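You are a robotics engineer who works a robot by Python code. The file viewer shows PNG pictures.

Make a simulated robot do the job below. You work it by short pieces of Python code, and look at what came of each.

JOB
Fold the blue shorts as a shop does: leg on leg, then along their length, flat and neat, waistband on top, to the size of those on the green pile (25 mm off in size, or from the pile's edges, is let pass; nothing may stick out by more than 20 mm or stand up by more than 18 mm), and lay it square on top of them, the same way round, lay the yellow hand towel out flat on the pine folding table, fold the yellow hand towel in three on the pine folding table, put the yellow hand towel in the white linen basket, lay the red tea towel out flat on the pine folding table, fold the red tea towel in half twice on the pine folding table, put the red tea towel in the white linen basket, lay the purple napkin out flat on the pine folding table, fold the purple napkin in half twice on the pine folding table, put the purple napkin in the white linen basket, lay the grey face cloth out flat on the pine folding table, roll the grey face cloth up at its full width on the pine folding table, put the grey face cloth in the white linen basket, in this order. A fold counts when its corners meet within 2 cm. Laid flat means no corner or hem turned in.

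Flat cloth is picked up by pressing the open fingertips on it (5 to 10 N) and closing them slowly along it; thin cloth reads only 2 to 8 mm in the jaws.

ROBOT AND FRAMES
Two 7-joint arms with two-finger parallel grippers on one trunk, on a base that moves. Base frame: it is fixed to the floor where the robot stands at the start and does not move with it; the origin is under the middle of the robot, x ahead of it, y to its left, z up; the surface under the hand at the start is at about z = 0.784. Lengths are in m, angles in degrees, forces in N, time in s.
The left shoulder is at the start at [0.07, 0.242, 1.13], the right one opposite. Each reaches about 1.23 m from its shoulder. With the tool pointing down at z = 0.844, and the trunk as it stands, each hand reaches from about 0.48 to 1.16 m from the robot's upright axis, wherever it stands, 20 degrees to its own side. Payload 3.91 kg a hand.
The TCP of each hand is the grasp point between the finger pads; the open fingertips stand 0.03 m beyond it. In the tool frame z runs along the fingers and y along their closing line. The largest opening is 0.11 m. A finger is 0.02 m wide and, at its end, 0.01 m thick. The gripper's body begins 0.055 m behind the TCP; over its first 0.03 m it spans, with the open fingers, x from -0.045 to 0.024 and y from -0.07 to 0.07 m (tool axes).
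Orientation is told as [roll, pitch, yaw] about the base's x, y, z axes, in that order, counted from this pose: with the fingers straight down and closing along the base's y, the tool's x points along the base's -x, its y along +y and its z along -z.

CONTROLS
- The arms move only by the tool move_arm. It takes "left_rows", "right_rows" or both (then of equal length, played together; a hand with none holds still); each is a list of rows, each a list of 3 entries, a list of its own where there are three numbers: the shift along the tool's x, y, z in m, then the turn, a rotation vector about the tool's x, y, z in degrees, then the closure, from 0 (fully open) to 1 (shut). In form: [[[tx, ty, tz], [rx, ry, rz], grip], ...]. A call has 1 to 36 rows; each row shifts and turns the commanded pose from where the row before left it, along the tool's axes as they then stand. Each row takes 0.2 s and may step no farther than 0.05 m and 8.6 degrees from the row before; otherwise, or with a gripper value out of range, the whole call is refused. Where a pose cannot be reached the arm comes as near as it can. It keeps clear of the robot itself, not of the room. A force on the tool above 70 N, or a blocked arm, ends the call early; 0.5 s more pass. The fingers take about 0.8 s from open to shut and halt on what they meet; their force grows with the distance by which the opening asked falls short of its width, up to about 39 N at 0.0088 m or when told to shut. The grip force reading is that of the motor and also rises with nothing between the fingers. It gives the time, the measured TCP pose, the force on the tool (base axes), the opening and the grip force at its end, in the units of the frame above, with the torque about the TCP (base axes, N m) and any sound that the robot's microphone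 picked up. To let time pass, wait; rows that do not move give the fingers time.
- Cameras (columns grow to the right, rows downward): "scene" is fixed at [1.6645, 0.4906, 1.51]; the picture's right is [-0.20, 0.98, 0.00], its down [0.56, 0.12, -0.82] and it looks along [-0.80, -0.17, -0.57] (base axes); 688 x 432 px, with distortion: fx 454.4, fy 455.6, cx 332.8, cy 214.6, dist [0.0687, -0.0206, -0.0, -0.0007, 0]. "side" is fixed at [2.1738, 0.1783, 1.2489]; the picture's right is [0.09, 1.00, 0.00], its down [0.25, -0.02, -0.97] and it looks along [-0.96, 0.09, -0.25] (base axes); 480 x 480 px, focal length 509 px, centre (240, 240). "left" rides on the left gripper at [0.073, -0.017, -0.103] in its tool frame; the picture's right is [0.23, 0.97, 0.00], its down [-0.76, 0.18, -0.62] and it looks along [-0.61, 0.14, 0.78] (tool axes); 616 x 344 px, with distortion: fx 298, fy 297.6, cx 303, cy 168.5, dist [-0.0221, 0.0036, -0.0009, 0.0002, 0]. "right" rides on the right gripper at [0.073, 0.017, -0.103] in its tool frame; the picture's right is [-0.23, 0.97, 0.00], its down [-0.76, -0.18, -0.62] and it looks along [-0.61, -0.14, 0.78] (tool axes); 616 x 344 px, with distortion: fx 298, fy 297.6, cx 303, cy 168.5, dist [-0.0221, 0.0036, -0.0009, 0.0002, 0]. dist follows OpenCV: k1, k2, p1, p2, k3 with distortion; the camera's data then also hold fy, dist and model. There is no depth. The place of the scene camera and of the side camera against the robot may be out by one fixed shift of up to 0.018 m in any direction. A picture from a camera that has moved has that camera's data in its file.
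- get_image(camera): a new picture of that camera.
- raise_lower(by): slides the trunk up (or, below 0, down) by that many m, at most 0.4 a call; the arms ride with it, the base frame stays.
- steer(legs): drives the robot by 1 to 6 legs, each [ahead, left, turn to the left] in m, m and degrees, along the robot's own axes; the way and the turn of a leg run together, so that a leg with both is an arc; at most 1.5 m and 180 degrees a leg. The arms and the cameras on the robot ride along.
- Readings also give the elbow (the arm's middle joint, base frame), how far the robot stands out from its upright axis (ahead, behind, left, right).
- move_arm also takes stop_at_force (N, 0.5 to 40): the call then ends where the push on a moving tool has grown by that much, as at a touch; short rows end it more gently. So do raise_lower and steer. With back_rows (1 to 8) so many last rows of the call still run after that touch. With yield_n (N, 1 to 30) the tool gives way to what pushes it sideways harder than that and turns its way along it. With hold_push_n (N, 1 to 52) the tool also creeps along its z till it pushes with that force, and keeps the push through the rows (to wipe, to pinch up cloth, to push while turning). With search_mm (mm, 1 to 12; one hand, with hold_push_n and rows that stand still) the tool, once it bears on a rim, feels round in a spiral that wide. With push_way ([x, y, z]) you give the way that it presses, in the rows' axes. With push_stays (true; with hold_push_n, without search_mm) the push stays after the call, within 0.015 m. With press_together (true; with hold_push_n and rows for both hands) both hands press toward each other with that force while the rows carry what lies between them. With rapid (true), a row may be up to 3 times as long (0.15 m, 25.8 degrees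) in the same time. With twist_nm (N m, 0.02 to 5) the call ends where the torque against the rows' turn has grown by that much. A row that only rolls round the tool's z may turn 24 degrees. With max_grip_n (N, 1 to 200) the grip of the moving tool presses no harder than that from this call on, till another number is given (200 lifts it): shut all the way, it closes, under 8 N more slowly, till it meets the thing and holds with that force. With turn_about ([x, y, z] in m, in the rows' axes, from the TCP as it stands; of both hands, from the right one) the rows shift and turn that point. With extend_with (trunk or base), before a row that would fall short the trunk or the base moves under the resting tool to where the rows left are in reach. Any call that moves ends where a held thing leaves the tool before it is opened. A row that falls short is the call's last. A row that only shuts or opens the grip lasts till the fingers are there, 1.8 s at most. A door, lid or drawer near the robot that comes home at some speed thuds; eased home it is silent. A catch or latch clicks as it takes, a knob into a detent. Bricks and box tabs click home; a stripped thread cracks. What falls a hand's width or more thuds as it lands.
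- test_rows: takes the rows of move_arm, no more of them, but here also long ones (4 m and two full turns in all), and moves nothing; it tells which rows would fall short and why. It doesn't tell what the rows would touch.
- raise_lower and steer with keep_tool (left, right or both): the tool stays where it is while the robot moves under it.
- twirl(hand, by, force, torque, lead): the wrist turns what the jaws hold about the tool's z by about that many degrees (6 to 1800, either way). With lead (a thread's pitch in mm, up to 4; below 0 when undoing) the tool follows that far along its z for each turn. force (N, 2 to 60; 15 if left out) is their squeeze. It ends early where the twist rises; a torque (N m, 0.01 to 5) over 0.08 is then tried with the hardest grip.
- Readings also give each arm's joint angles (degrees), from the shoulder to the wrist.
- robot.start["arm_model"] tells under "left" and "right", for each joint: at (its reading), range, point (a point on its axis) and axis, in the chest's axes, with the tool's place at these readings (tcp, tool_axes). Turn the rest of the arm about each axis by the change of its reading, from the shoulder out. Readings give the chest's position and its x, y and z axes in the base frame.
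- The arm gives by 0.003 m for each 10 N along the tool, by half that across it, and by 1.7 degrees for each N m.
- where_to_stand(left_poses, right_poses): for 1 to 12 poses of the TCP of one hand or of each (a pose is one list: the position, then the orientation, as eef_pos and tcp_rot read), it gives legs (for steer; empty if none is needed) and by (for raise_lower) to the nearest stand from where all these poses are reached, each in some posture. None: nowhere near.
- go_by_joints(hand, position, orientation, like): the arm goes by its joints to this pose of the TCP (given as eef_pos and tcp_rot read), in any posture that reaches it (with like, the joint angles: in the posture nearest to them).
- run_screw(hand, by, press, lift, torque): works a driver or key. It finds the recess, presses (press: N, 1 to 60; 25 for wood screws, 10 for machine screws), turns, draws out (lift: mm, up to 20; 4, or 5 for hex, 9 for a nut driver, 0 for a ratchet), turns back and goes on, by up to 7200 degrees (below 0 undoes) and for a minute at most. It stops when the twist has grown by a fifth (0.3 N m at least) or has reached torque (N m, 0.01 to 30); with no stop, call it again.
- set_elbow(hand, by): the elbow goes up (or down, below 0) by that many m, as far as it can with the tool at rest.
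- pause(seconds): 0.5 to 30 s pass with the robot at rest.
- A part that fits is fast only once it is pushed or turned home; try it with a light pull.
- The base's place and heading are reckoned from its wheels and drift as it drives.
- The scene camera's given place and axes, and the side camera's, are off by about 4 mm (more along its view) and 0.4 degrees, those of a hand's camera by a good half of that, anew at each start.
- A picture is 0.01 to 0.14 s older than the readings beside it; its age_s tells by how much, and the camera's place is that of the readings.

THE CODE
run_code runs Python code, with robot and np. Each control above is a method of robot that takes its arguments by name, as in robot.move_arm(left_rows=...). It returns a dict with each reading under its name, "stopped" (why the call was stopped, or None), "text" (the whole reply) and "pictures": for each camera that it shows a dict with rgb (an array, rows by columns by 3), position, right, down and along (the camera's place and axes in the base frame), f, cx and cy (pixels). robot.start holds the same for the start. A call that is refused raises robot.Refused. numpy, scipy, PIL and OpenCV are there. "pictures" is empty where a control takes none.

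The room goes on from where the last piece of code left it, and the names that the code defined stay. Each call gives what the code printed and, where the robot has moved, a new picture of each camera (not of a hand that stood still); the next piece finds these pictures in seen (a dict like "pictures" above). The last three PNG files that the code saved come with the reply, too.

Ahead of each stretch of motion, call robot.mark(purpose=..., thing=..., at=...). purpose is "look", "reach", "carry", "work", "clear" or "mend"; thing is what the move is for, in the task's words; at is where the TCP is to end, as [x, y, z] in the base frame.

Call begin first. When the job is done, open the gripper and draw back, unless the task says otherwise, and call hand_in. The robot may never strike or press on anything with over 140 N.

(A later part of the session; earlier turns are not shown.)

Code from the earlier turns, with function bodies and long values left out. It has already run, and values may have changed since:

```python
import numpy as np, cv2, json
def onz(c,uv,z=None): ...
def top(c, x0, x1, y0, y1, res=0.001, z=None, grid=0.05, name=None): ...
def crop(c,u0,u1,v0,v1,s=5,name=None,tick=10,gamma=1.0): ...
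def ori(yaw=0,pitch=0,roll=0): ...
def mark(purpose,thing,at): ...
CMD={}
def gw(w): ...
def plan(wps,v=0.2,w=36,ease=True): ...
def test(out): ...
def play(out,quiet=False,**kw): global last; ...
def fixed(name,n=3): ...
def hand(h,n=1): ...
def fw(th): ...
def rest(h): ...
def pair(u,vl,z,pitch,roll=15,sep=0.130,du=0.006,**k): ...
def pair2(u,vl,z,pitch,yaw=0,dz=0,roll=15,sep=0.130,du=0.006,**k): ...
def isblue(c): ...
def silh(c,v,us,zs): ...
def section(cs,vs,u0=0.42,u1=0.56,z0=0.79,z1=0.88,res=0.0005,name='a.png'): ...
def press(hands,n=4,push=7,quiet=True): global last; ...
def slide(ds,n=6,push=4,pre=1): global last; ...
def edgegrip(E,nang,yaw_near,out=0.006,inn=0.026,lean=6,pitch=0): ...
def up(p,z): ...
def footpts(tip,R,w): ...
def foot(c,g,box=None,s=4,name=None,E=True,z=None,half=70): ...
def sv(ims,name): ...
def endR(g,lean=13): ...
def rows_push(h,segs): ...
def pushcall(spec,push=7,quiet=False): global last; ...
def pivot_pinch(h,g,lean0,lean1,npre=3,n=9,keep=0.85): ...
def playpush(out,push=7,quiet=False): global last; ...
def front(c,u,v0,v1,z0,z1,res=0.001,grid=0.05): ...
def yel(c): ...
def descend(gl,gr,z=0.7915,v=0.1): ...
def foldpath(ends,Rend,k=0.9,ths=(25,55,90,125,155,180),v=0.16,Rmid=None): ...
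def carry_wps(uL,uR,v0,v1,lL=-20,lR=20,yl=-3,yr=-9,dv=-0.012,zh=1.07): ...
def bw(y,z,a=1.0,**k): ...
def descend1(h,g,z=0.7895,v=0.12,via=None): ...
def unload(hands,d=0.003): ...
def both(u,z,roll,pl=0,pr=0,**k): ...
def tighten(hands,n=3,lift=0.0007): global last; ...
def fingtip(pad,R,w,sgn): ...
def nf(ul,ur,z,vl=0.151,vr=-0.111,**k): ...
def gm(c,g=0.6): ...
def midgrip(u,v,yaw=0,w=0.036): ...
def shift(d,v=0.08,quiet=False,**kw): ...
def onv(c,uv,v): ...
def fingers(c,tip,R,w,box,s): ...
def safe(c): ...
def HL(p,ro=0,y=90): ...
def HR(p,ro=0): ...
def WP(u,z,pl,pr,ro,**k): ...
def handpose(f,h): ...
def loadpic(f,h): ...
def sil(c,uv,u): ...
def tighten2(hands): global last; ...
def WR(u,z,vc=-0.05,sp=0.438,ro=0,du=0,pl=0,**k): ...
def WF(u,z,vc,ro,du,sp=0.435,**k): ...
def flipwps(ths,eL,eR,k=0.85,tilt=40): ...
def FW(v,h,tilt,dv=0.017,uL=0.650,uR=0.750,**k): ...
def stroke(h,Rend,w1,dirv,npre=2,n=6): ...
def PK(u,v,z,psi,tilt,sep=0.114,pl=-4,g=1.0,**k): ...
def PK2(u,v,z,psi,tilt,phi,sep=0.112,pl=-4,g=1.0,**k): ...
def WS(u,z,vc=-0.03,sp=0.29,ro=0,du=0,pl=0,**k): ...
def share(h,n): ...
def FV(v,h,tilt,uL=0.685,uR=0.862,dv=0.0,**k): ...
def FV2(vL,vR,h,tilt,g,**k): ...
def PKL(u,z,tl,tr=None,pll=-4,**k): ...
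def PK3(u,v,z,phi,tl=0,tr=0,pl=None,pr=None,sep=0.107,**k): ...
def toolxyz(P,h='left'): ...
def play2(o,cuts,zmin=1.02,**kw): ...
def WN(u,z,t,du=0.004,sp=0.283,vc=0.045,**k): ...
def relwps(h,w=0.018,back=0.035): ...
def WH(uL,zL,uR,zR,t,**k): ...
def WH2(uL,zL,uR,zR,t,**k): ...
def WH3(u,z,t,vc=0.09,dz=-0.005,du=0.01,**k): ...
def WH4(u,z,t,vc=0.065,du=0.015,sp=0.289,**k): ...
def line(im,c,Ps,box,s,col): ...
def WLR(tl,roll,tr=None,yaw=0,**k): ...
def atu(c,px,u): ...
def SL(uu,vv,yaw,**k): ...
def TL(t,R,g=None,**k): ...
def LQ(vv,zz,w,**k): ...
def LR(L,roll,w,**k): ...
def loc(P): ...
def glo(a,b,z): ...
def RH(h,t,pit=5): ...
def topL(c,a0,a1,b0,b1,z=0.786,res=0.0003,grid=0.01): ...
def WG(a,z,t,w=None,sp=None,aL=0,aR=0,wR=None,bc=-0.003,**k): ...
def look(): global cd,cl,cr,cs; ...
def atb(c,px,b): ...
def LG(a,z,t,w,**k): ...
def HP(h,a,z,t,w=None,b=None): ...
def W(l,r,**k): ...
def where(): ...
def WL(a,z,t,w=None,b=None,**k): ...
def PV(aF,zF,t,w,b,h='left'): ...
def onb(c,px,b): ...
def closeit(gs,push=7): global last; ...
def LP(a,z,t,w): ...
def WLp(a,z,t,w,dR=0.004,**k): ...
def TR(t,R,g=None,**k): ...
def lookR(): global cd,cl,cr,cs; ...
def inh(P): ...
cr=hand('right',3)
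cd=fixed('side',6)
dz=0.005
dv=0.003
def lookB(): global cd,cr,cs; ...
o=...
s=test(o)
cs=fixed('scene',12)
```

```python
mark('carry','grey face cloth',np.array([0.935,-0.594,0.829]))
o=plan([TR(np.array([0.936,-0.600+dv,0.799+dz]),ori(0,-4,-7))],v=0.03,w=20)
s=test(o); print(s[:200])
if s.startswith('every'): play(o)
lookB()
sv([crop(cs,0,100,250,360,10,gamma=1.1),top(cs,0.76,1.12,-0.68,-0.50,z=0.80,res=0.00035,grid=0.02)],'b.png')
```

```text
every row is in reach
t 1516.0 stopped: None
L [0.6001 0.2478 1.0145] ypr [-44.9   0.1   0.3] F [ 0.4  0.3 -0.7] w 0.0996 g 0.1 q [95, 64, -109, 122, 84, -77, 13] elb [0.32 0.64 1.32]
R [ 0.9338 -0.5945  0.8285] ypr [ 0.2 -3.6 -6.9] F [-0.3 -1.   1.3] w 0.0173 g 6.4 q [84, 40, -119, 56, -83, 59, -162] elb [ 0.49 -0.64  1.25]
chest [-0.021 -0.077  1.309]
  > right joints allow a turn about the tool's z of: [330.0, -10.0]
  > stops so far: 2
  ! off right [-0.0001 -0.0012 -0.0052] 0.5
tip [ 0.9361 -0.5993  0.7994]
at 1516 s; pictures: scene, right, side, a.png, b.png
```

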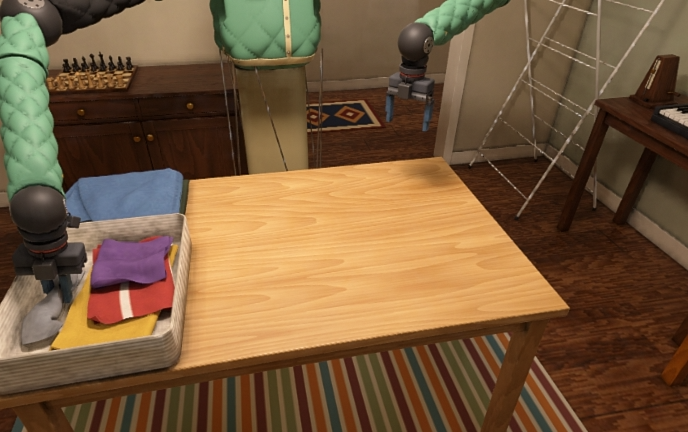

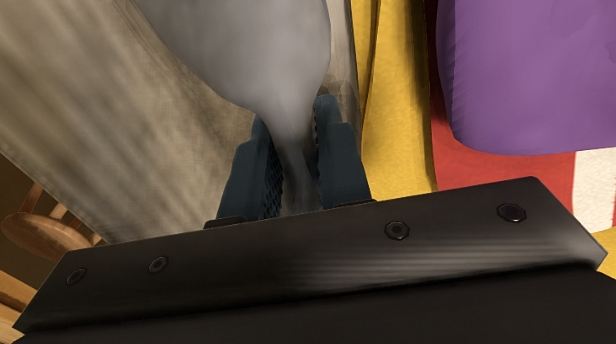

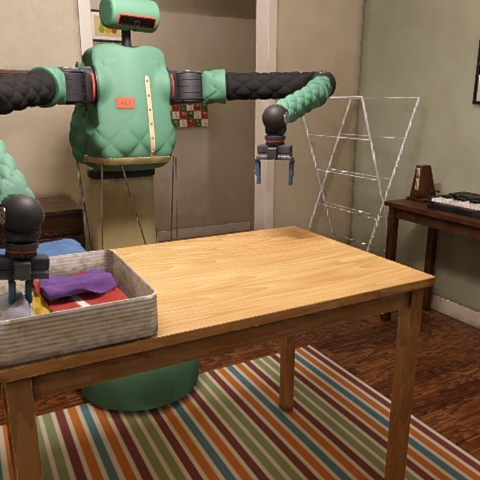

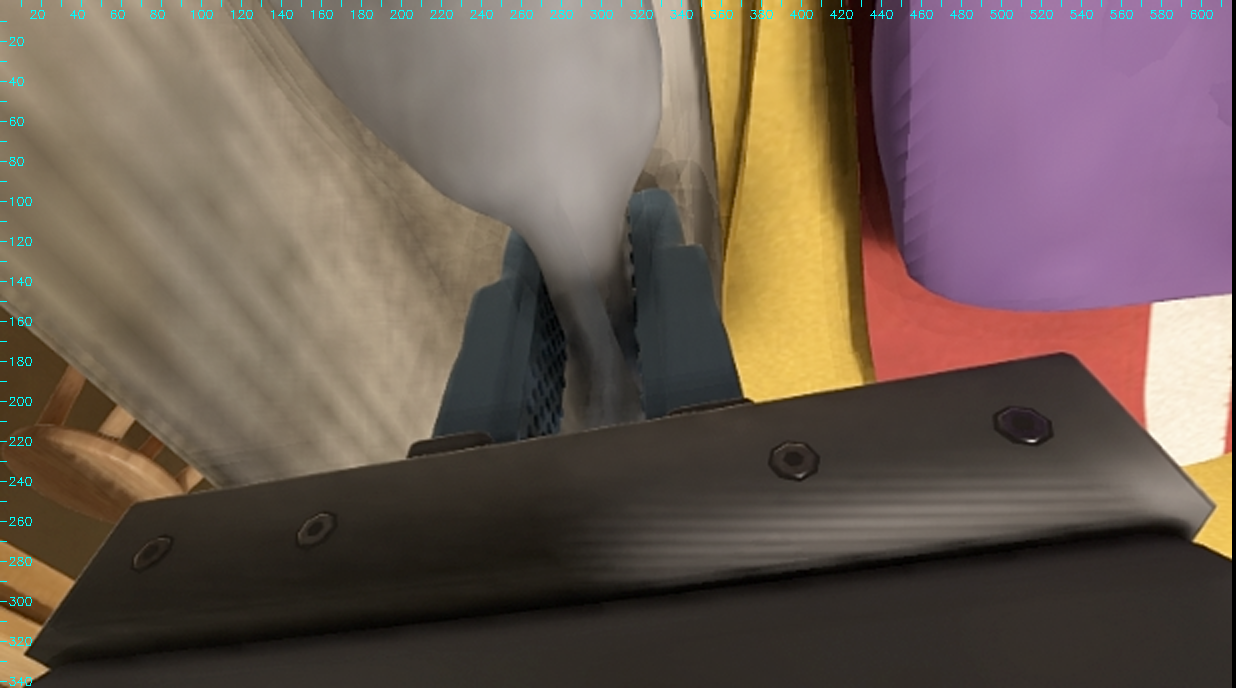

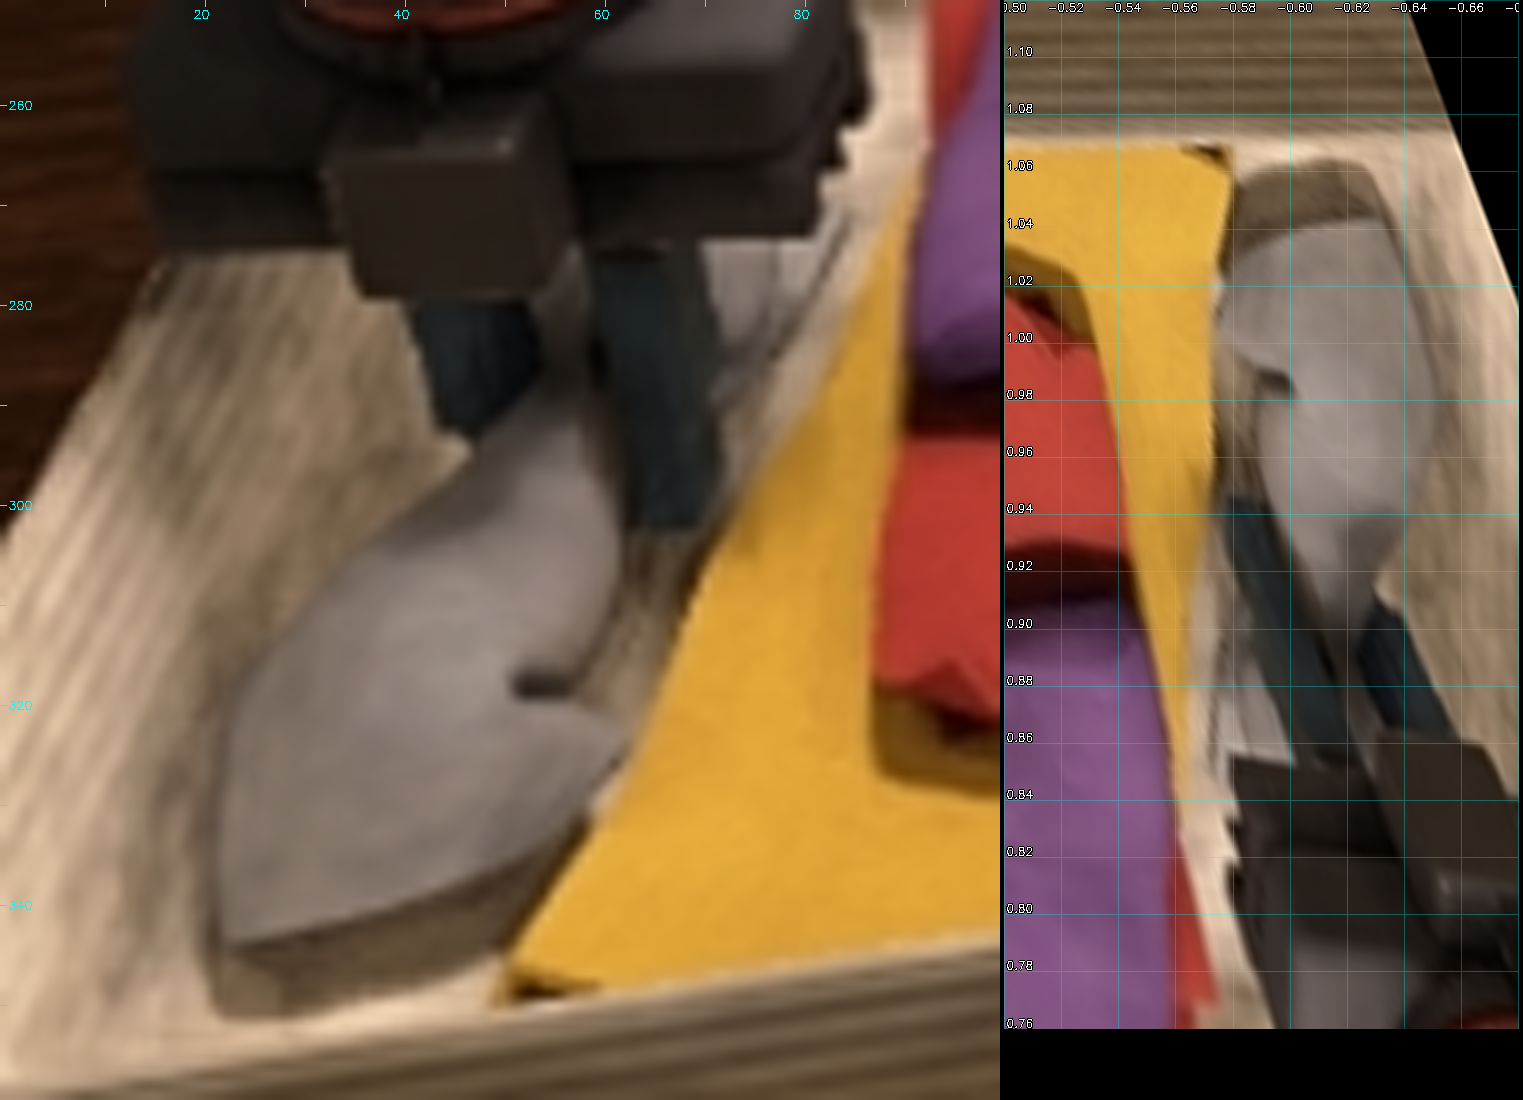

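```python
mark('carry','grey face cloth',np.array([0.905,-0.60,0.829]))
o=plan([TR(np.array([0.906,-0.607+dv,0.799+dz]),ori(0,0,-8))],v=0.03,w=20)
s=test(o); print(s[:200])
if s.startswith('every'): play(o)
lookB()
sv([crop(cs,0,100,250,360,10,gamma=1.1),top(cs,0.76,1.12,-0.68,-0.50,z=0.80,res=0.00035,grid=0.02)],'b.png')
```

```text
every row is in reach
t 1517.7 stopped: None
L [0.6002 0.2477 1.0145] ypr [-44.9   0.1   0.3] F [ 0.3 -0.8 -0.1] w 0.0996 g 0.0 q [95, 64, -109, 122, 84, -77, 13] elb [0.32 0.64 1.32]
R [ 0.9067 -0.6016  0.8295] ypr [ 0.1  0.  -7.8] F [-0.9 -0.1  0.7] w 0.0172 g 6.3 q [85, 42, -120, 60, -83, 62, -161] elb [ 0.48 -0.65  1.25]
chest [-0.021 -0.077  1.309]
  > right joints allow a turn about the tool's z of: [330.0, -10.0]
  > stops so far: 2
  ! off right [ 0.0007 -0.0018 -0.0042] 0.2
tip [ 0.9061 -0.6046  0.799 ]
at 1518 s; pictures: scene, right, side, a.png, b.png
```

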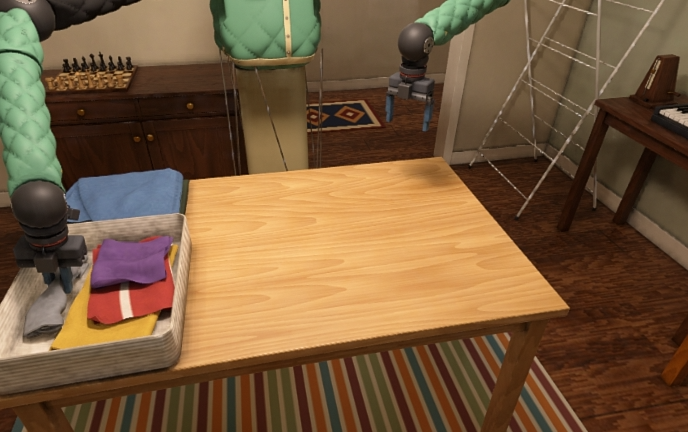

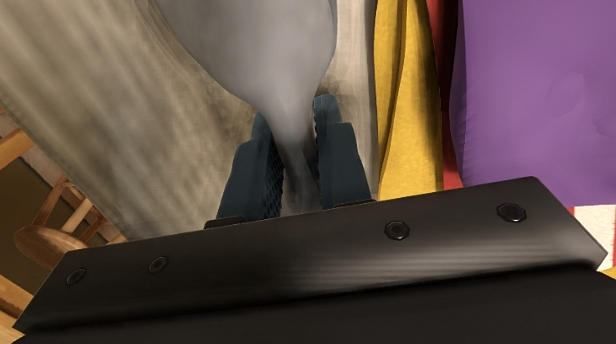

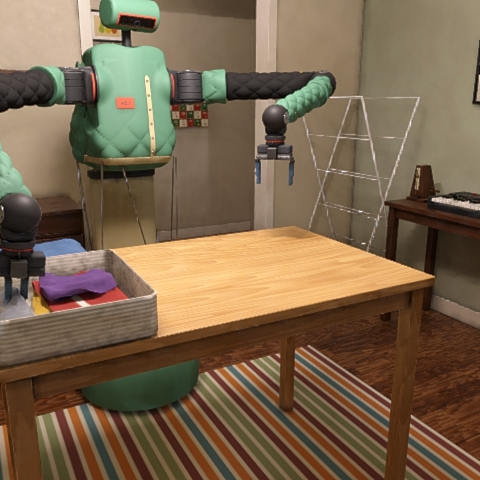

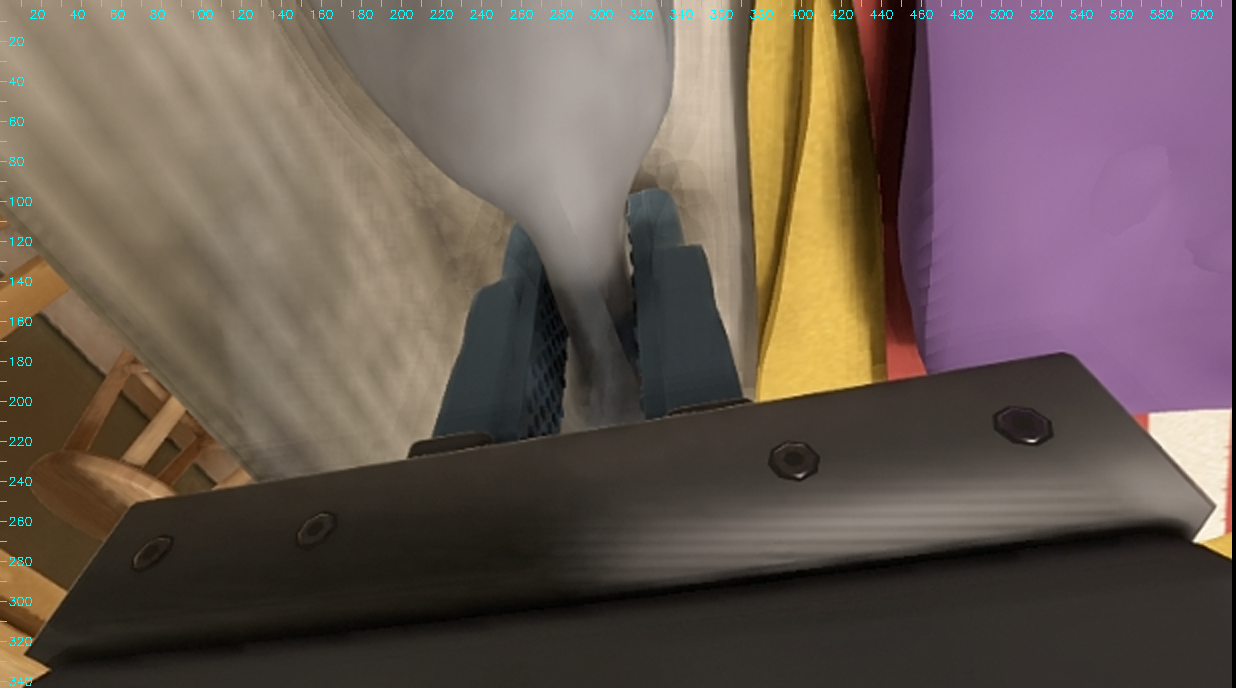

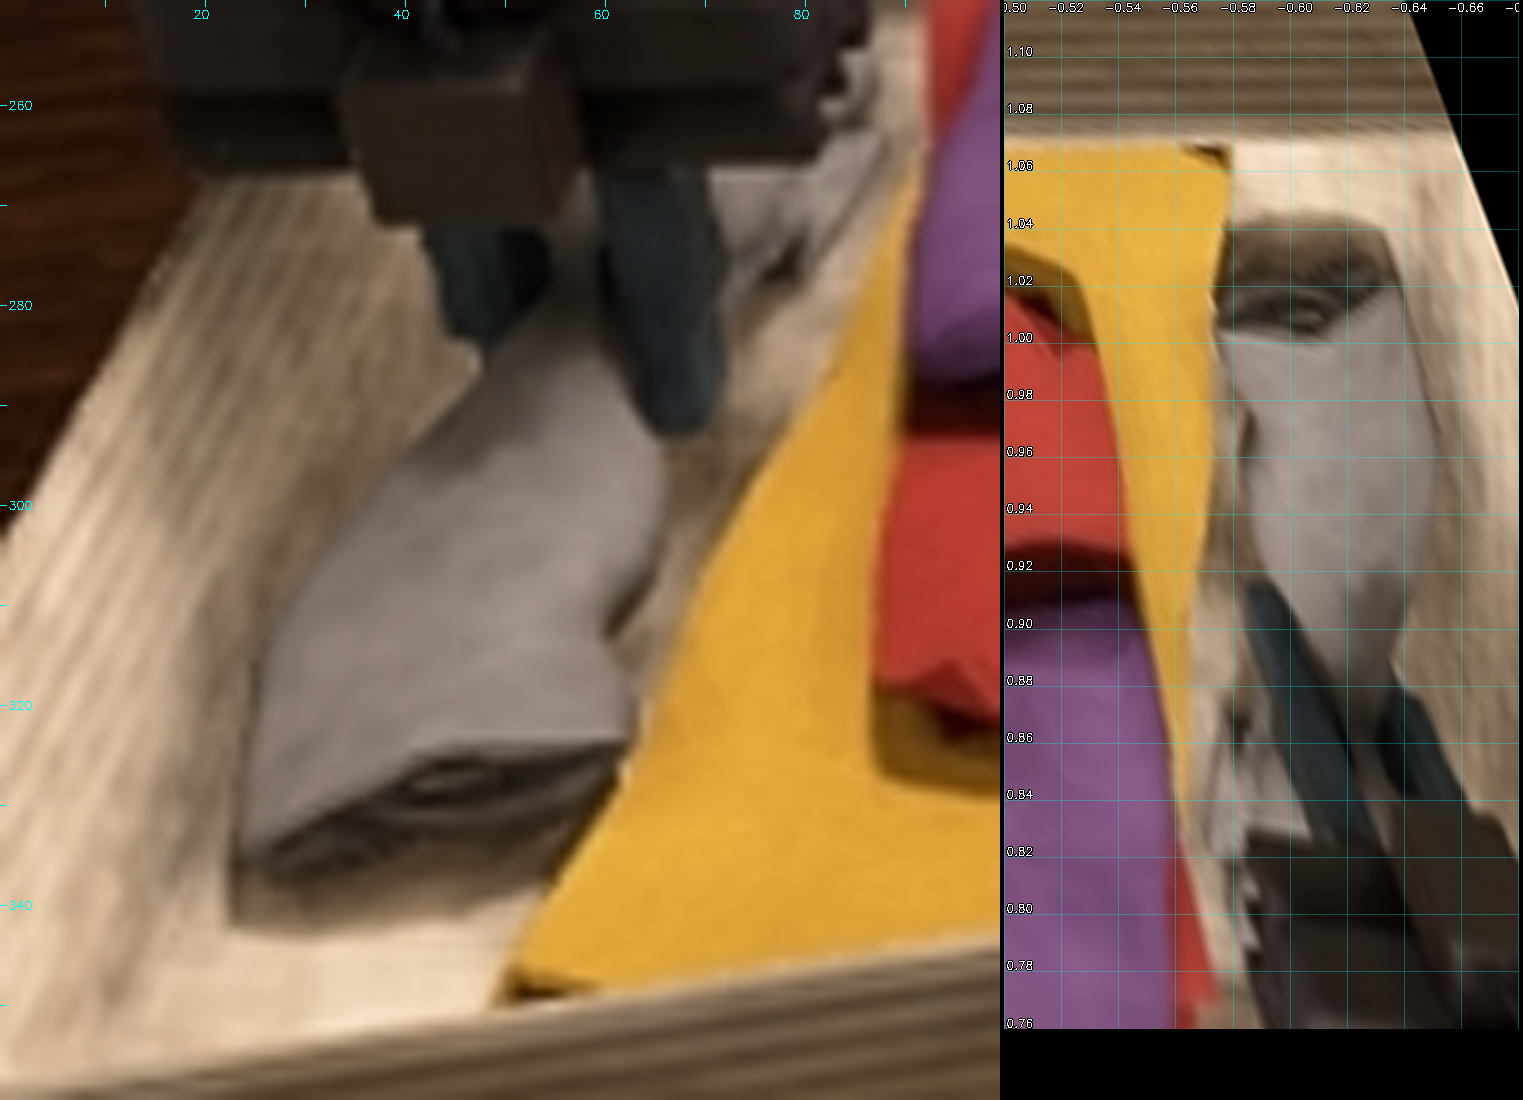

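```python
mark('clear','grey face cloth',np.array([0.90,-0.575,0.99]))
CMD['right'][2]=gw(0.017)
o=plan([TR(np.array([0.906,-0.608+dv,0.800+dz]),ori(0,0,-9),gw(0.03),n=2),TR(np.array([0.906,-0.609+dv,0.802+dz]),ori(0,0,-11),gw(0.05),n=4),
        TR(np.array([0.906,-0.603+dv,0.835+dz]),ori(0,0,-11),gw(0.052),v=0.04),TR(np.array([0.905,-0.59+dv,0.89]),ori(0,3,-10),gw(0.07),v=0.1),TR(np.array([0.90,-0.575,0.965]),ori(0,10,-6),gw(0.10))],v=0.12,w=20)
s=test(o); print(s[:200])
if s.startswith('every'): play(o)
lookB()
sv([crop(cs,0,100,240,360,9,gamma=1.1),top(cs,0.74,1.12,-0.68,-0.50,z=0.80,res=0.00035,grid=0.02),top(cr,0.74,1.12,-0.68,-0.50,z=0.80,res=0.00035,grid=0.02)],'b.png')
```

```text
every row is in reach
t 1521.5 stopped: None
L [0.6    0.2477 1.0145] ypr [-44.9   0.1   0.3] F [ 0.2 -0.1 -0.3] w 0.0996 g 0.1 q [95, 64, -109, 122, 84, -76, 13] elb [0.32 0.64 1.32]
R [ 0.9071 -0.5739  0.9902] ypr [-0.1 10.2 -5.7] F [ 0.9 -0.1 -0.3] w 0.0995 g 0.1 q [95, 42, -119, 62, -76, 81, -164] elb [ 0.48 -0.65  1.33]
chest [-0.022 -0.077  1.313]
  > right joints allow a turn about the tool's z of: [340.0, -10.0]
  > stops so far: 2
  ! off right [ 0.002  -0.0021 -0.0042] 0.4
tip [ 0.9002 -0.5779  0.9603]
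at 1521 s; pictures: scene, right, side, a.png, b.png
```

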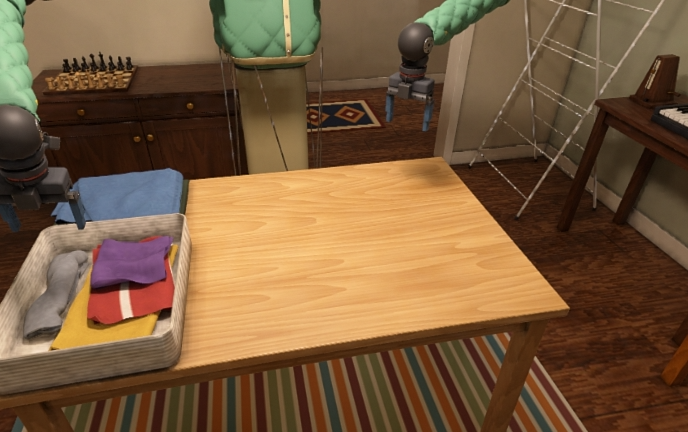

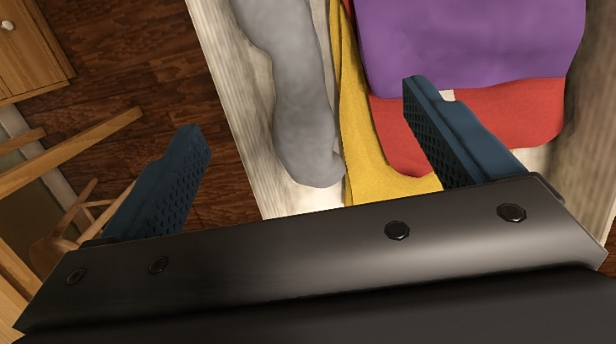

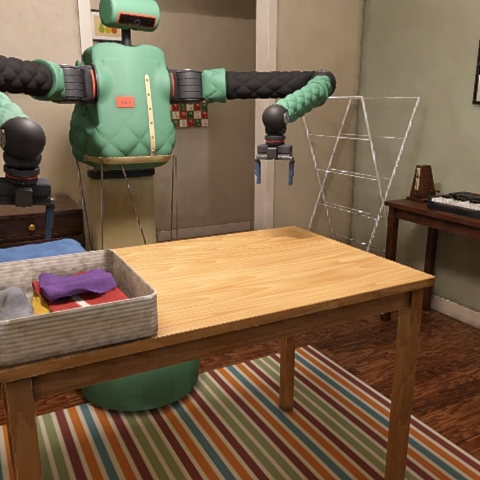

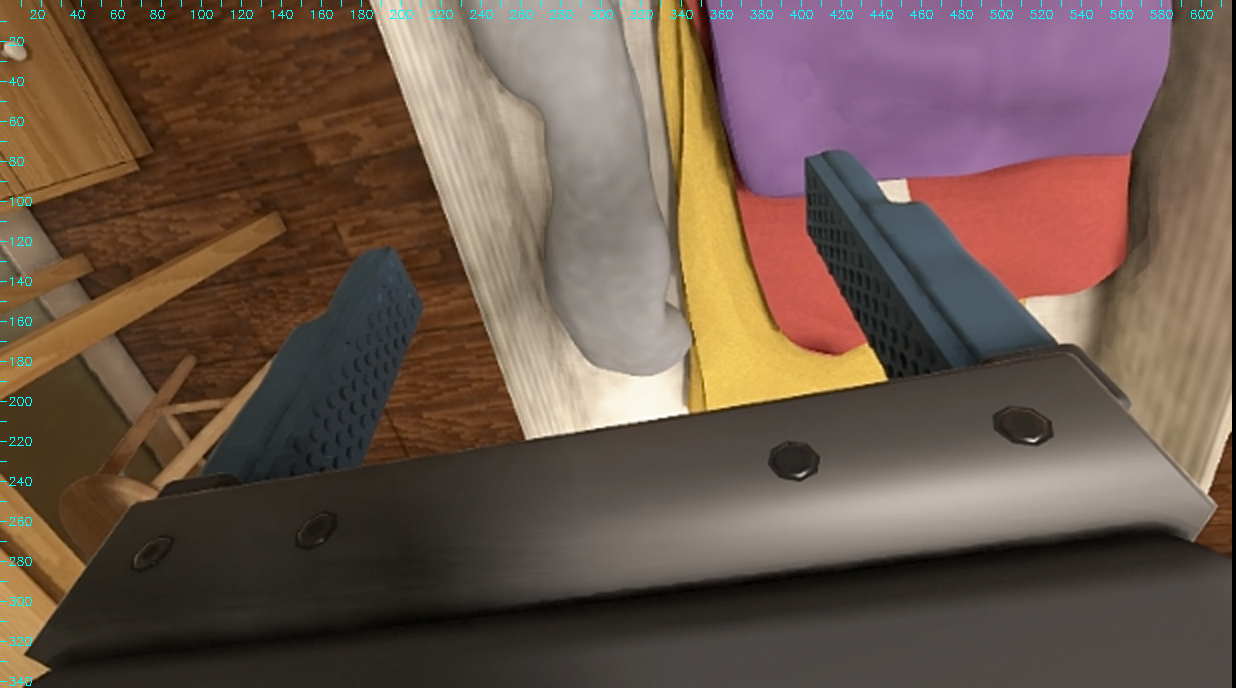

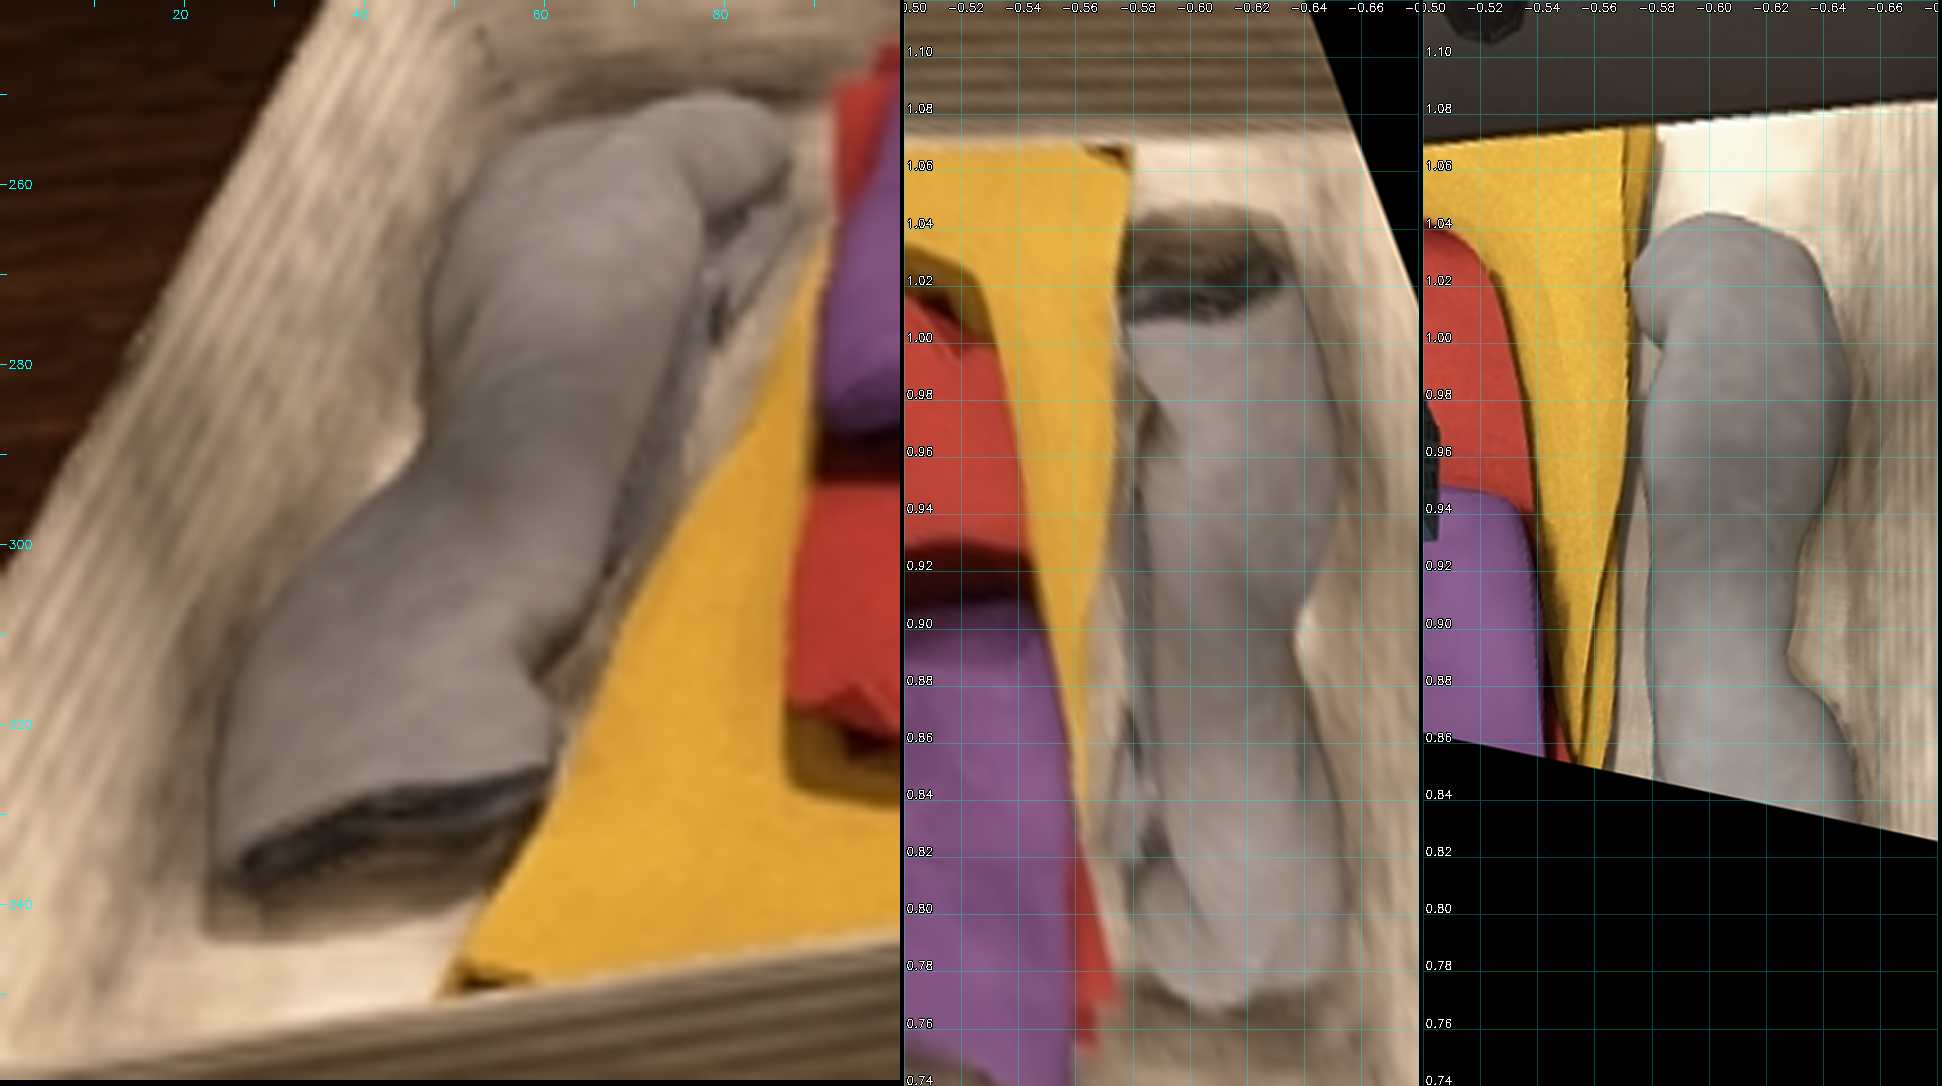

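```python
c1=cr
mark('clear','grey face cloth',np.array([0.79,-0.52,1.0]))
o=plan([TR(np.array([0.785,-0.53,0.975]),ori(-4,12,0),gw(0.108))],v=0.12,w=20)
s=test(o); print(s[:200])
if s.startswith('every'): play(o)
cr=hand('right',5); c2=cr
sv([crop(cr,0,616,0,344,3,gamma=0.9)],'a.png')
sv([top(cr,0.74,1.10,-0.68,-0.34,z=0.805,res=0.00035,grid=0.02)],'b.png')
```

```text
every row is in reach
t 1523.3 stopped: None
L [0.6001 0.2474 1.0146] ypr [-44.9   0.1   0.3] F [-0.5  0.6 -0.3] w 0.0996 g 0.0 q [95, 64, -109, 122, 84, -77, 13] elb [0.32 0.64 1.32]
R [ 0.7901 -0.5328  0.9992] ypr [-3.9 11.9  0.2] F [ 0.6 -0.1  0.3] w 0.1088 g 0.0 q [100, 53, -120, 84, -74, 79, -149] elb [ 0.41 -0.73  1.35]
chest [-0.024 -0.077  1.309]
  > right joints allow a turn about the tool's z of: [320.0, -20.0]
  > stops so far: 2
  ! off right [-0.0011 -0.0024 -0.0051] 0.2
at 1523 s; pictures: scene, right, side, a.png, b.png
```

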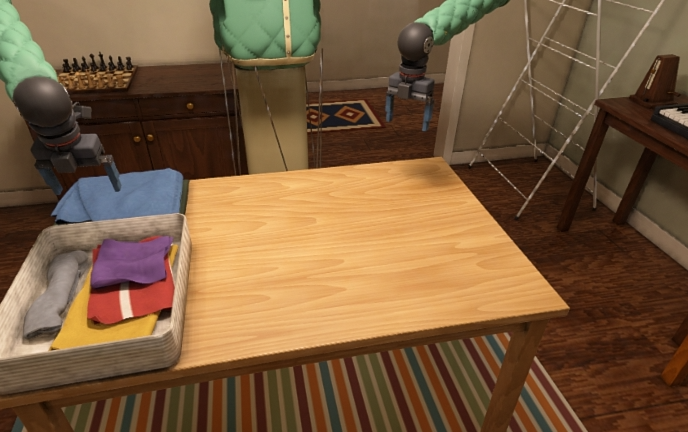

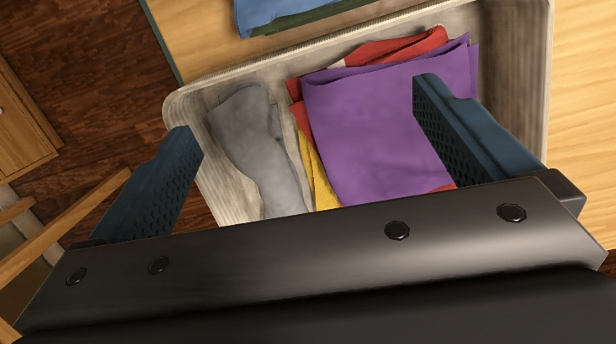

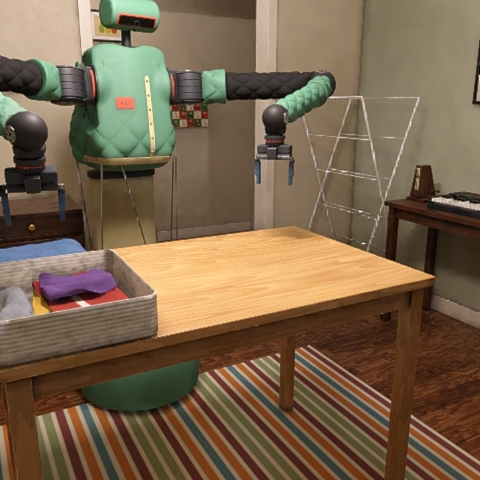

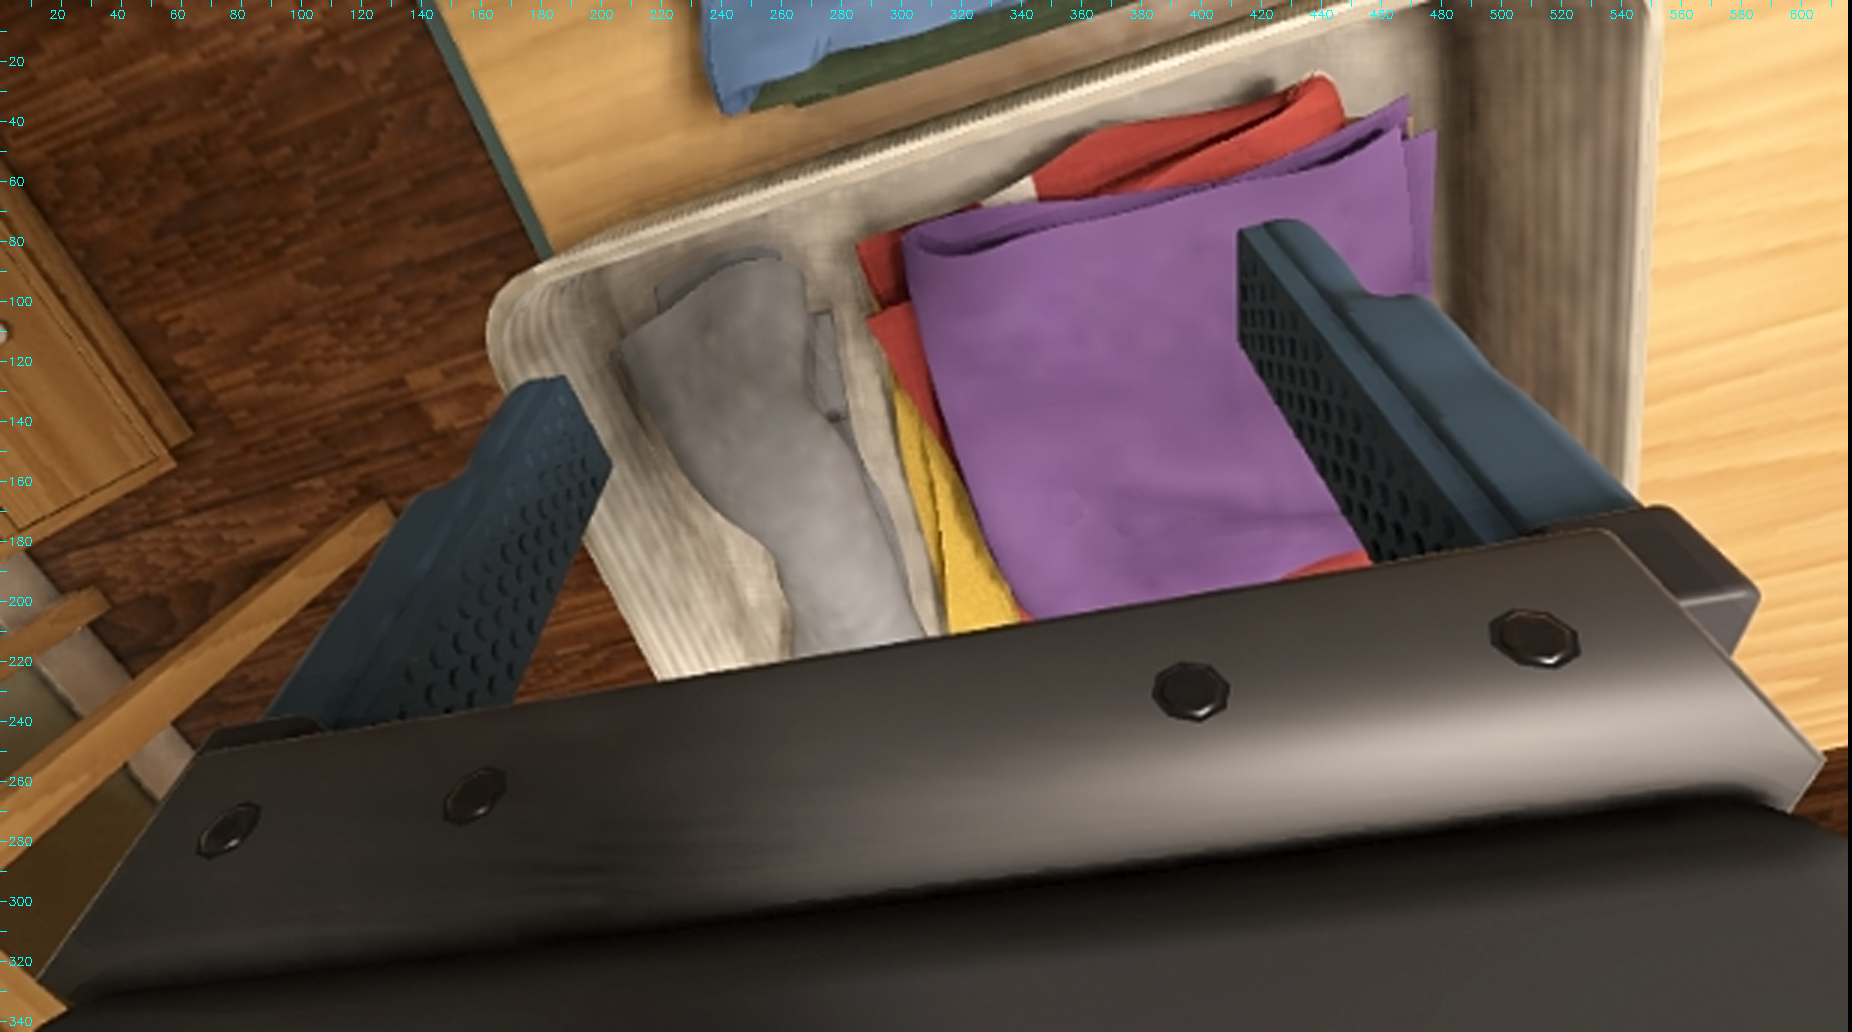

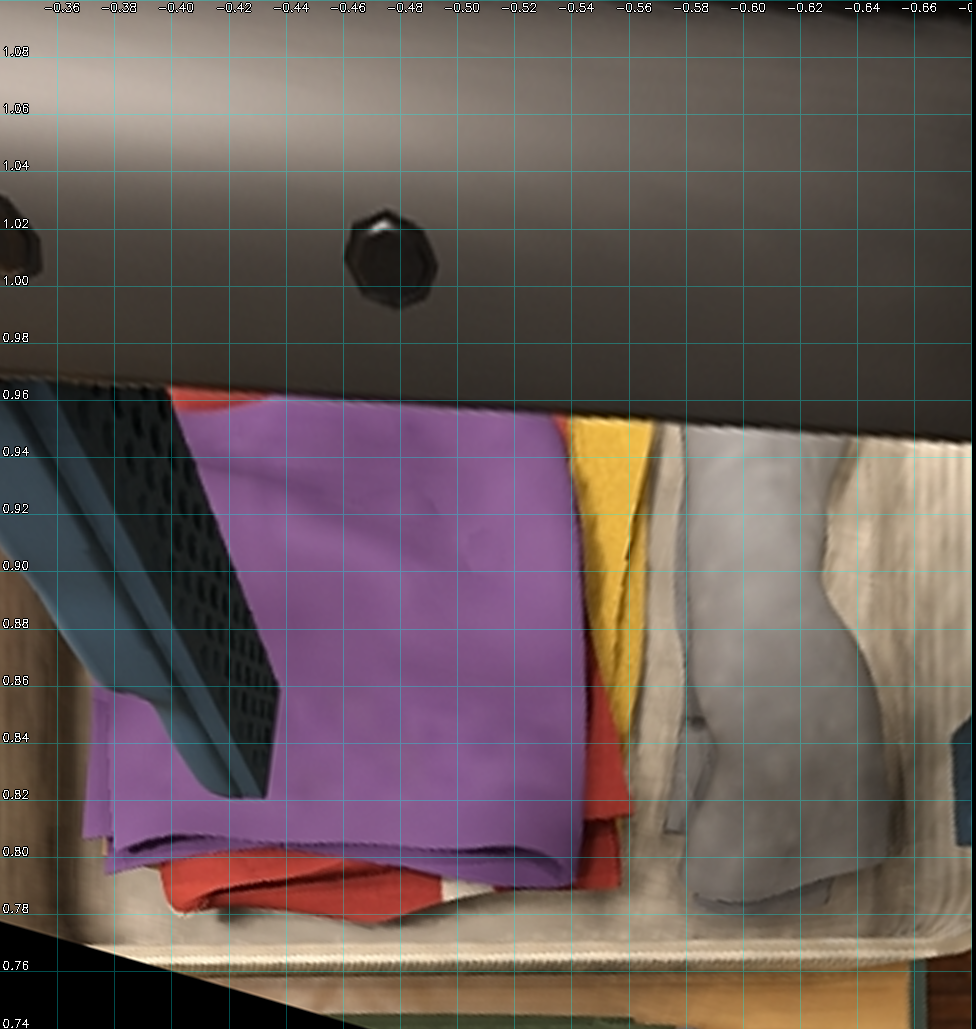

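```python
cs=fixed('scene',16); cd=fixed('side',16); c2=hand('right',12)
sv([crop(c2,270,330,65,135,13,gamma=0.8,tick=5),crop(cs,80,125,230,275,20,gamma=0.9,tick=5)],'a.png')
sv([crop(c2,430,495,18,80,14,gamma=0.7,tick=5),crop(cs,145,190,225,270,20,gamma=0.8,tick=5)],'b.png')
sv([crop(cd,25,65,265,305,20,gamma=0.8,tick=5),crop(cd,85,125,260,300,20,gamma=0.8,tick=5)],'c.png')
```

```text
at 1523 s; pictures: a.png, b.png, c.png
```

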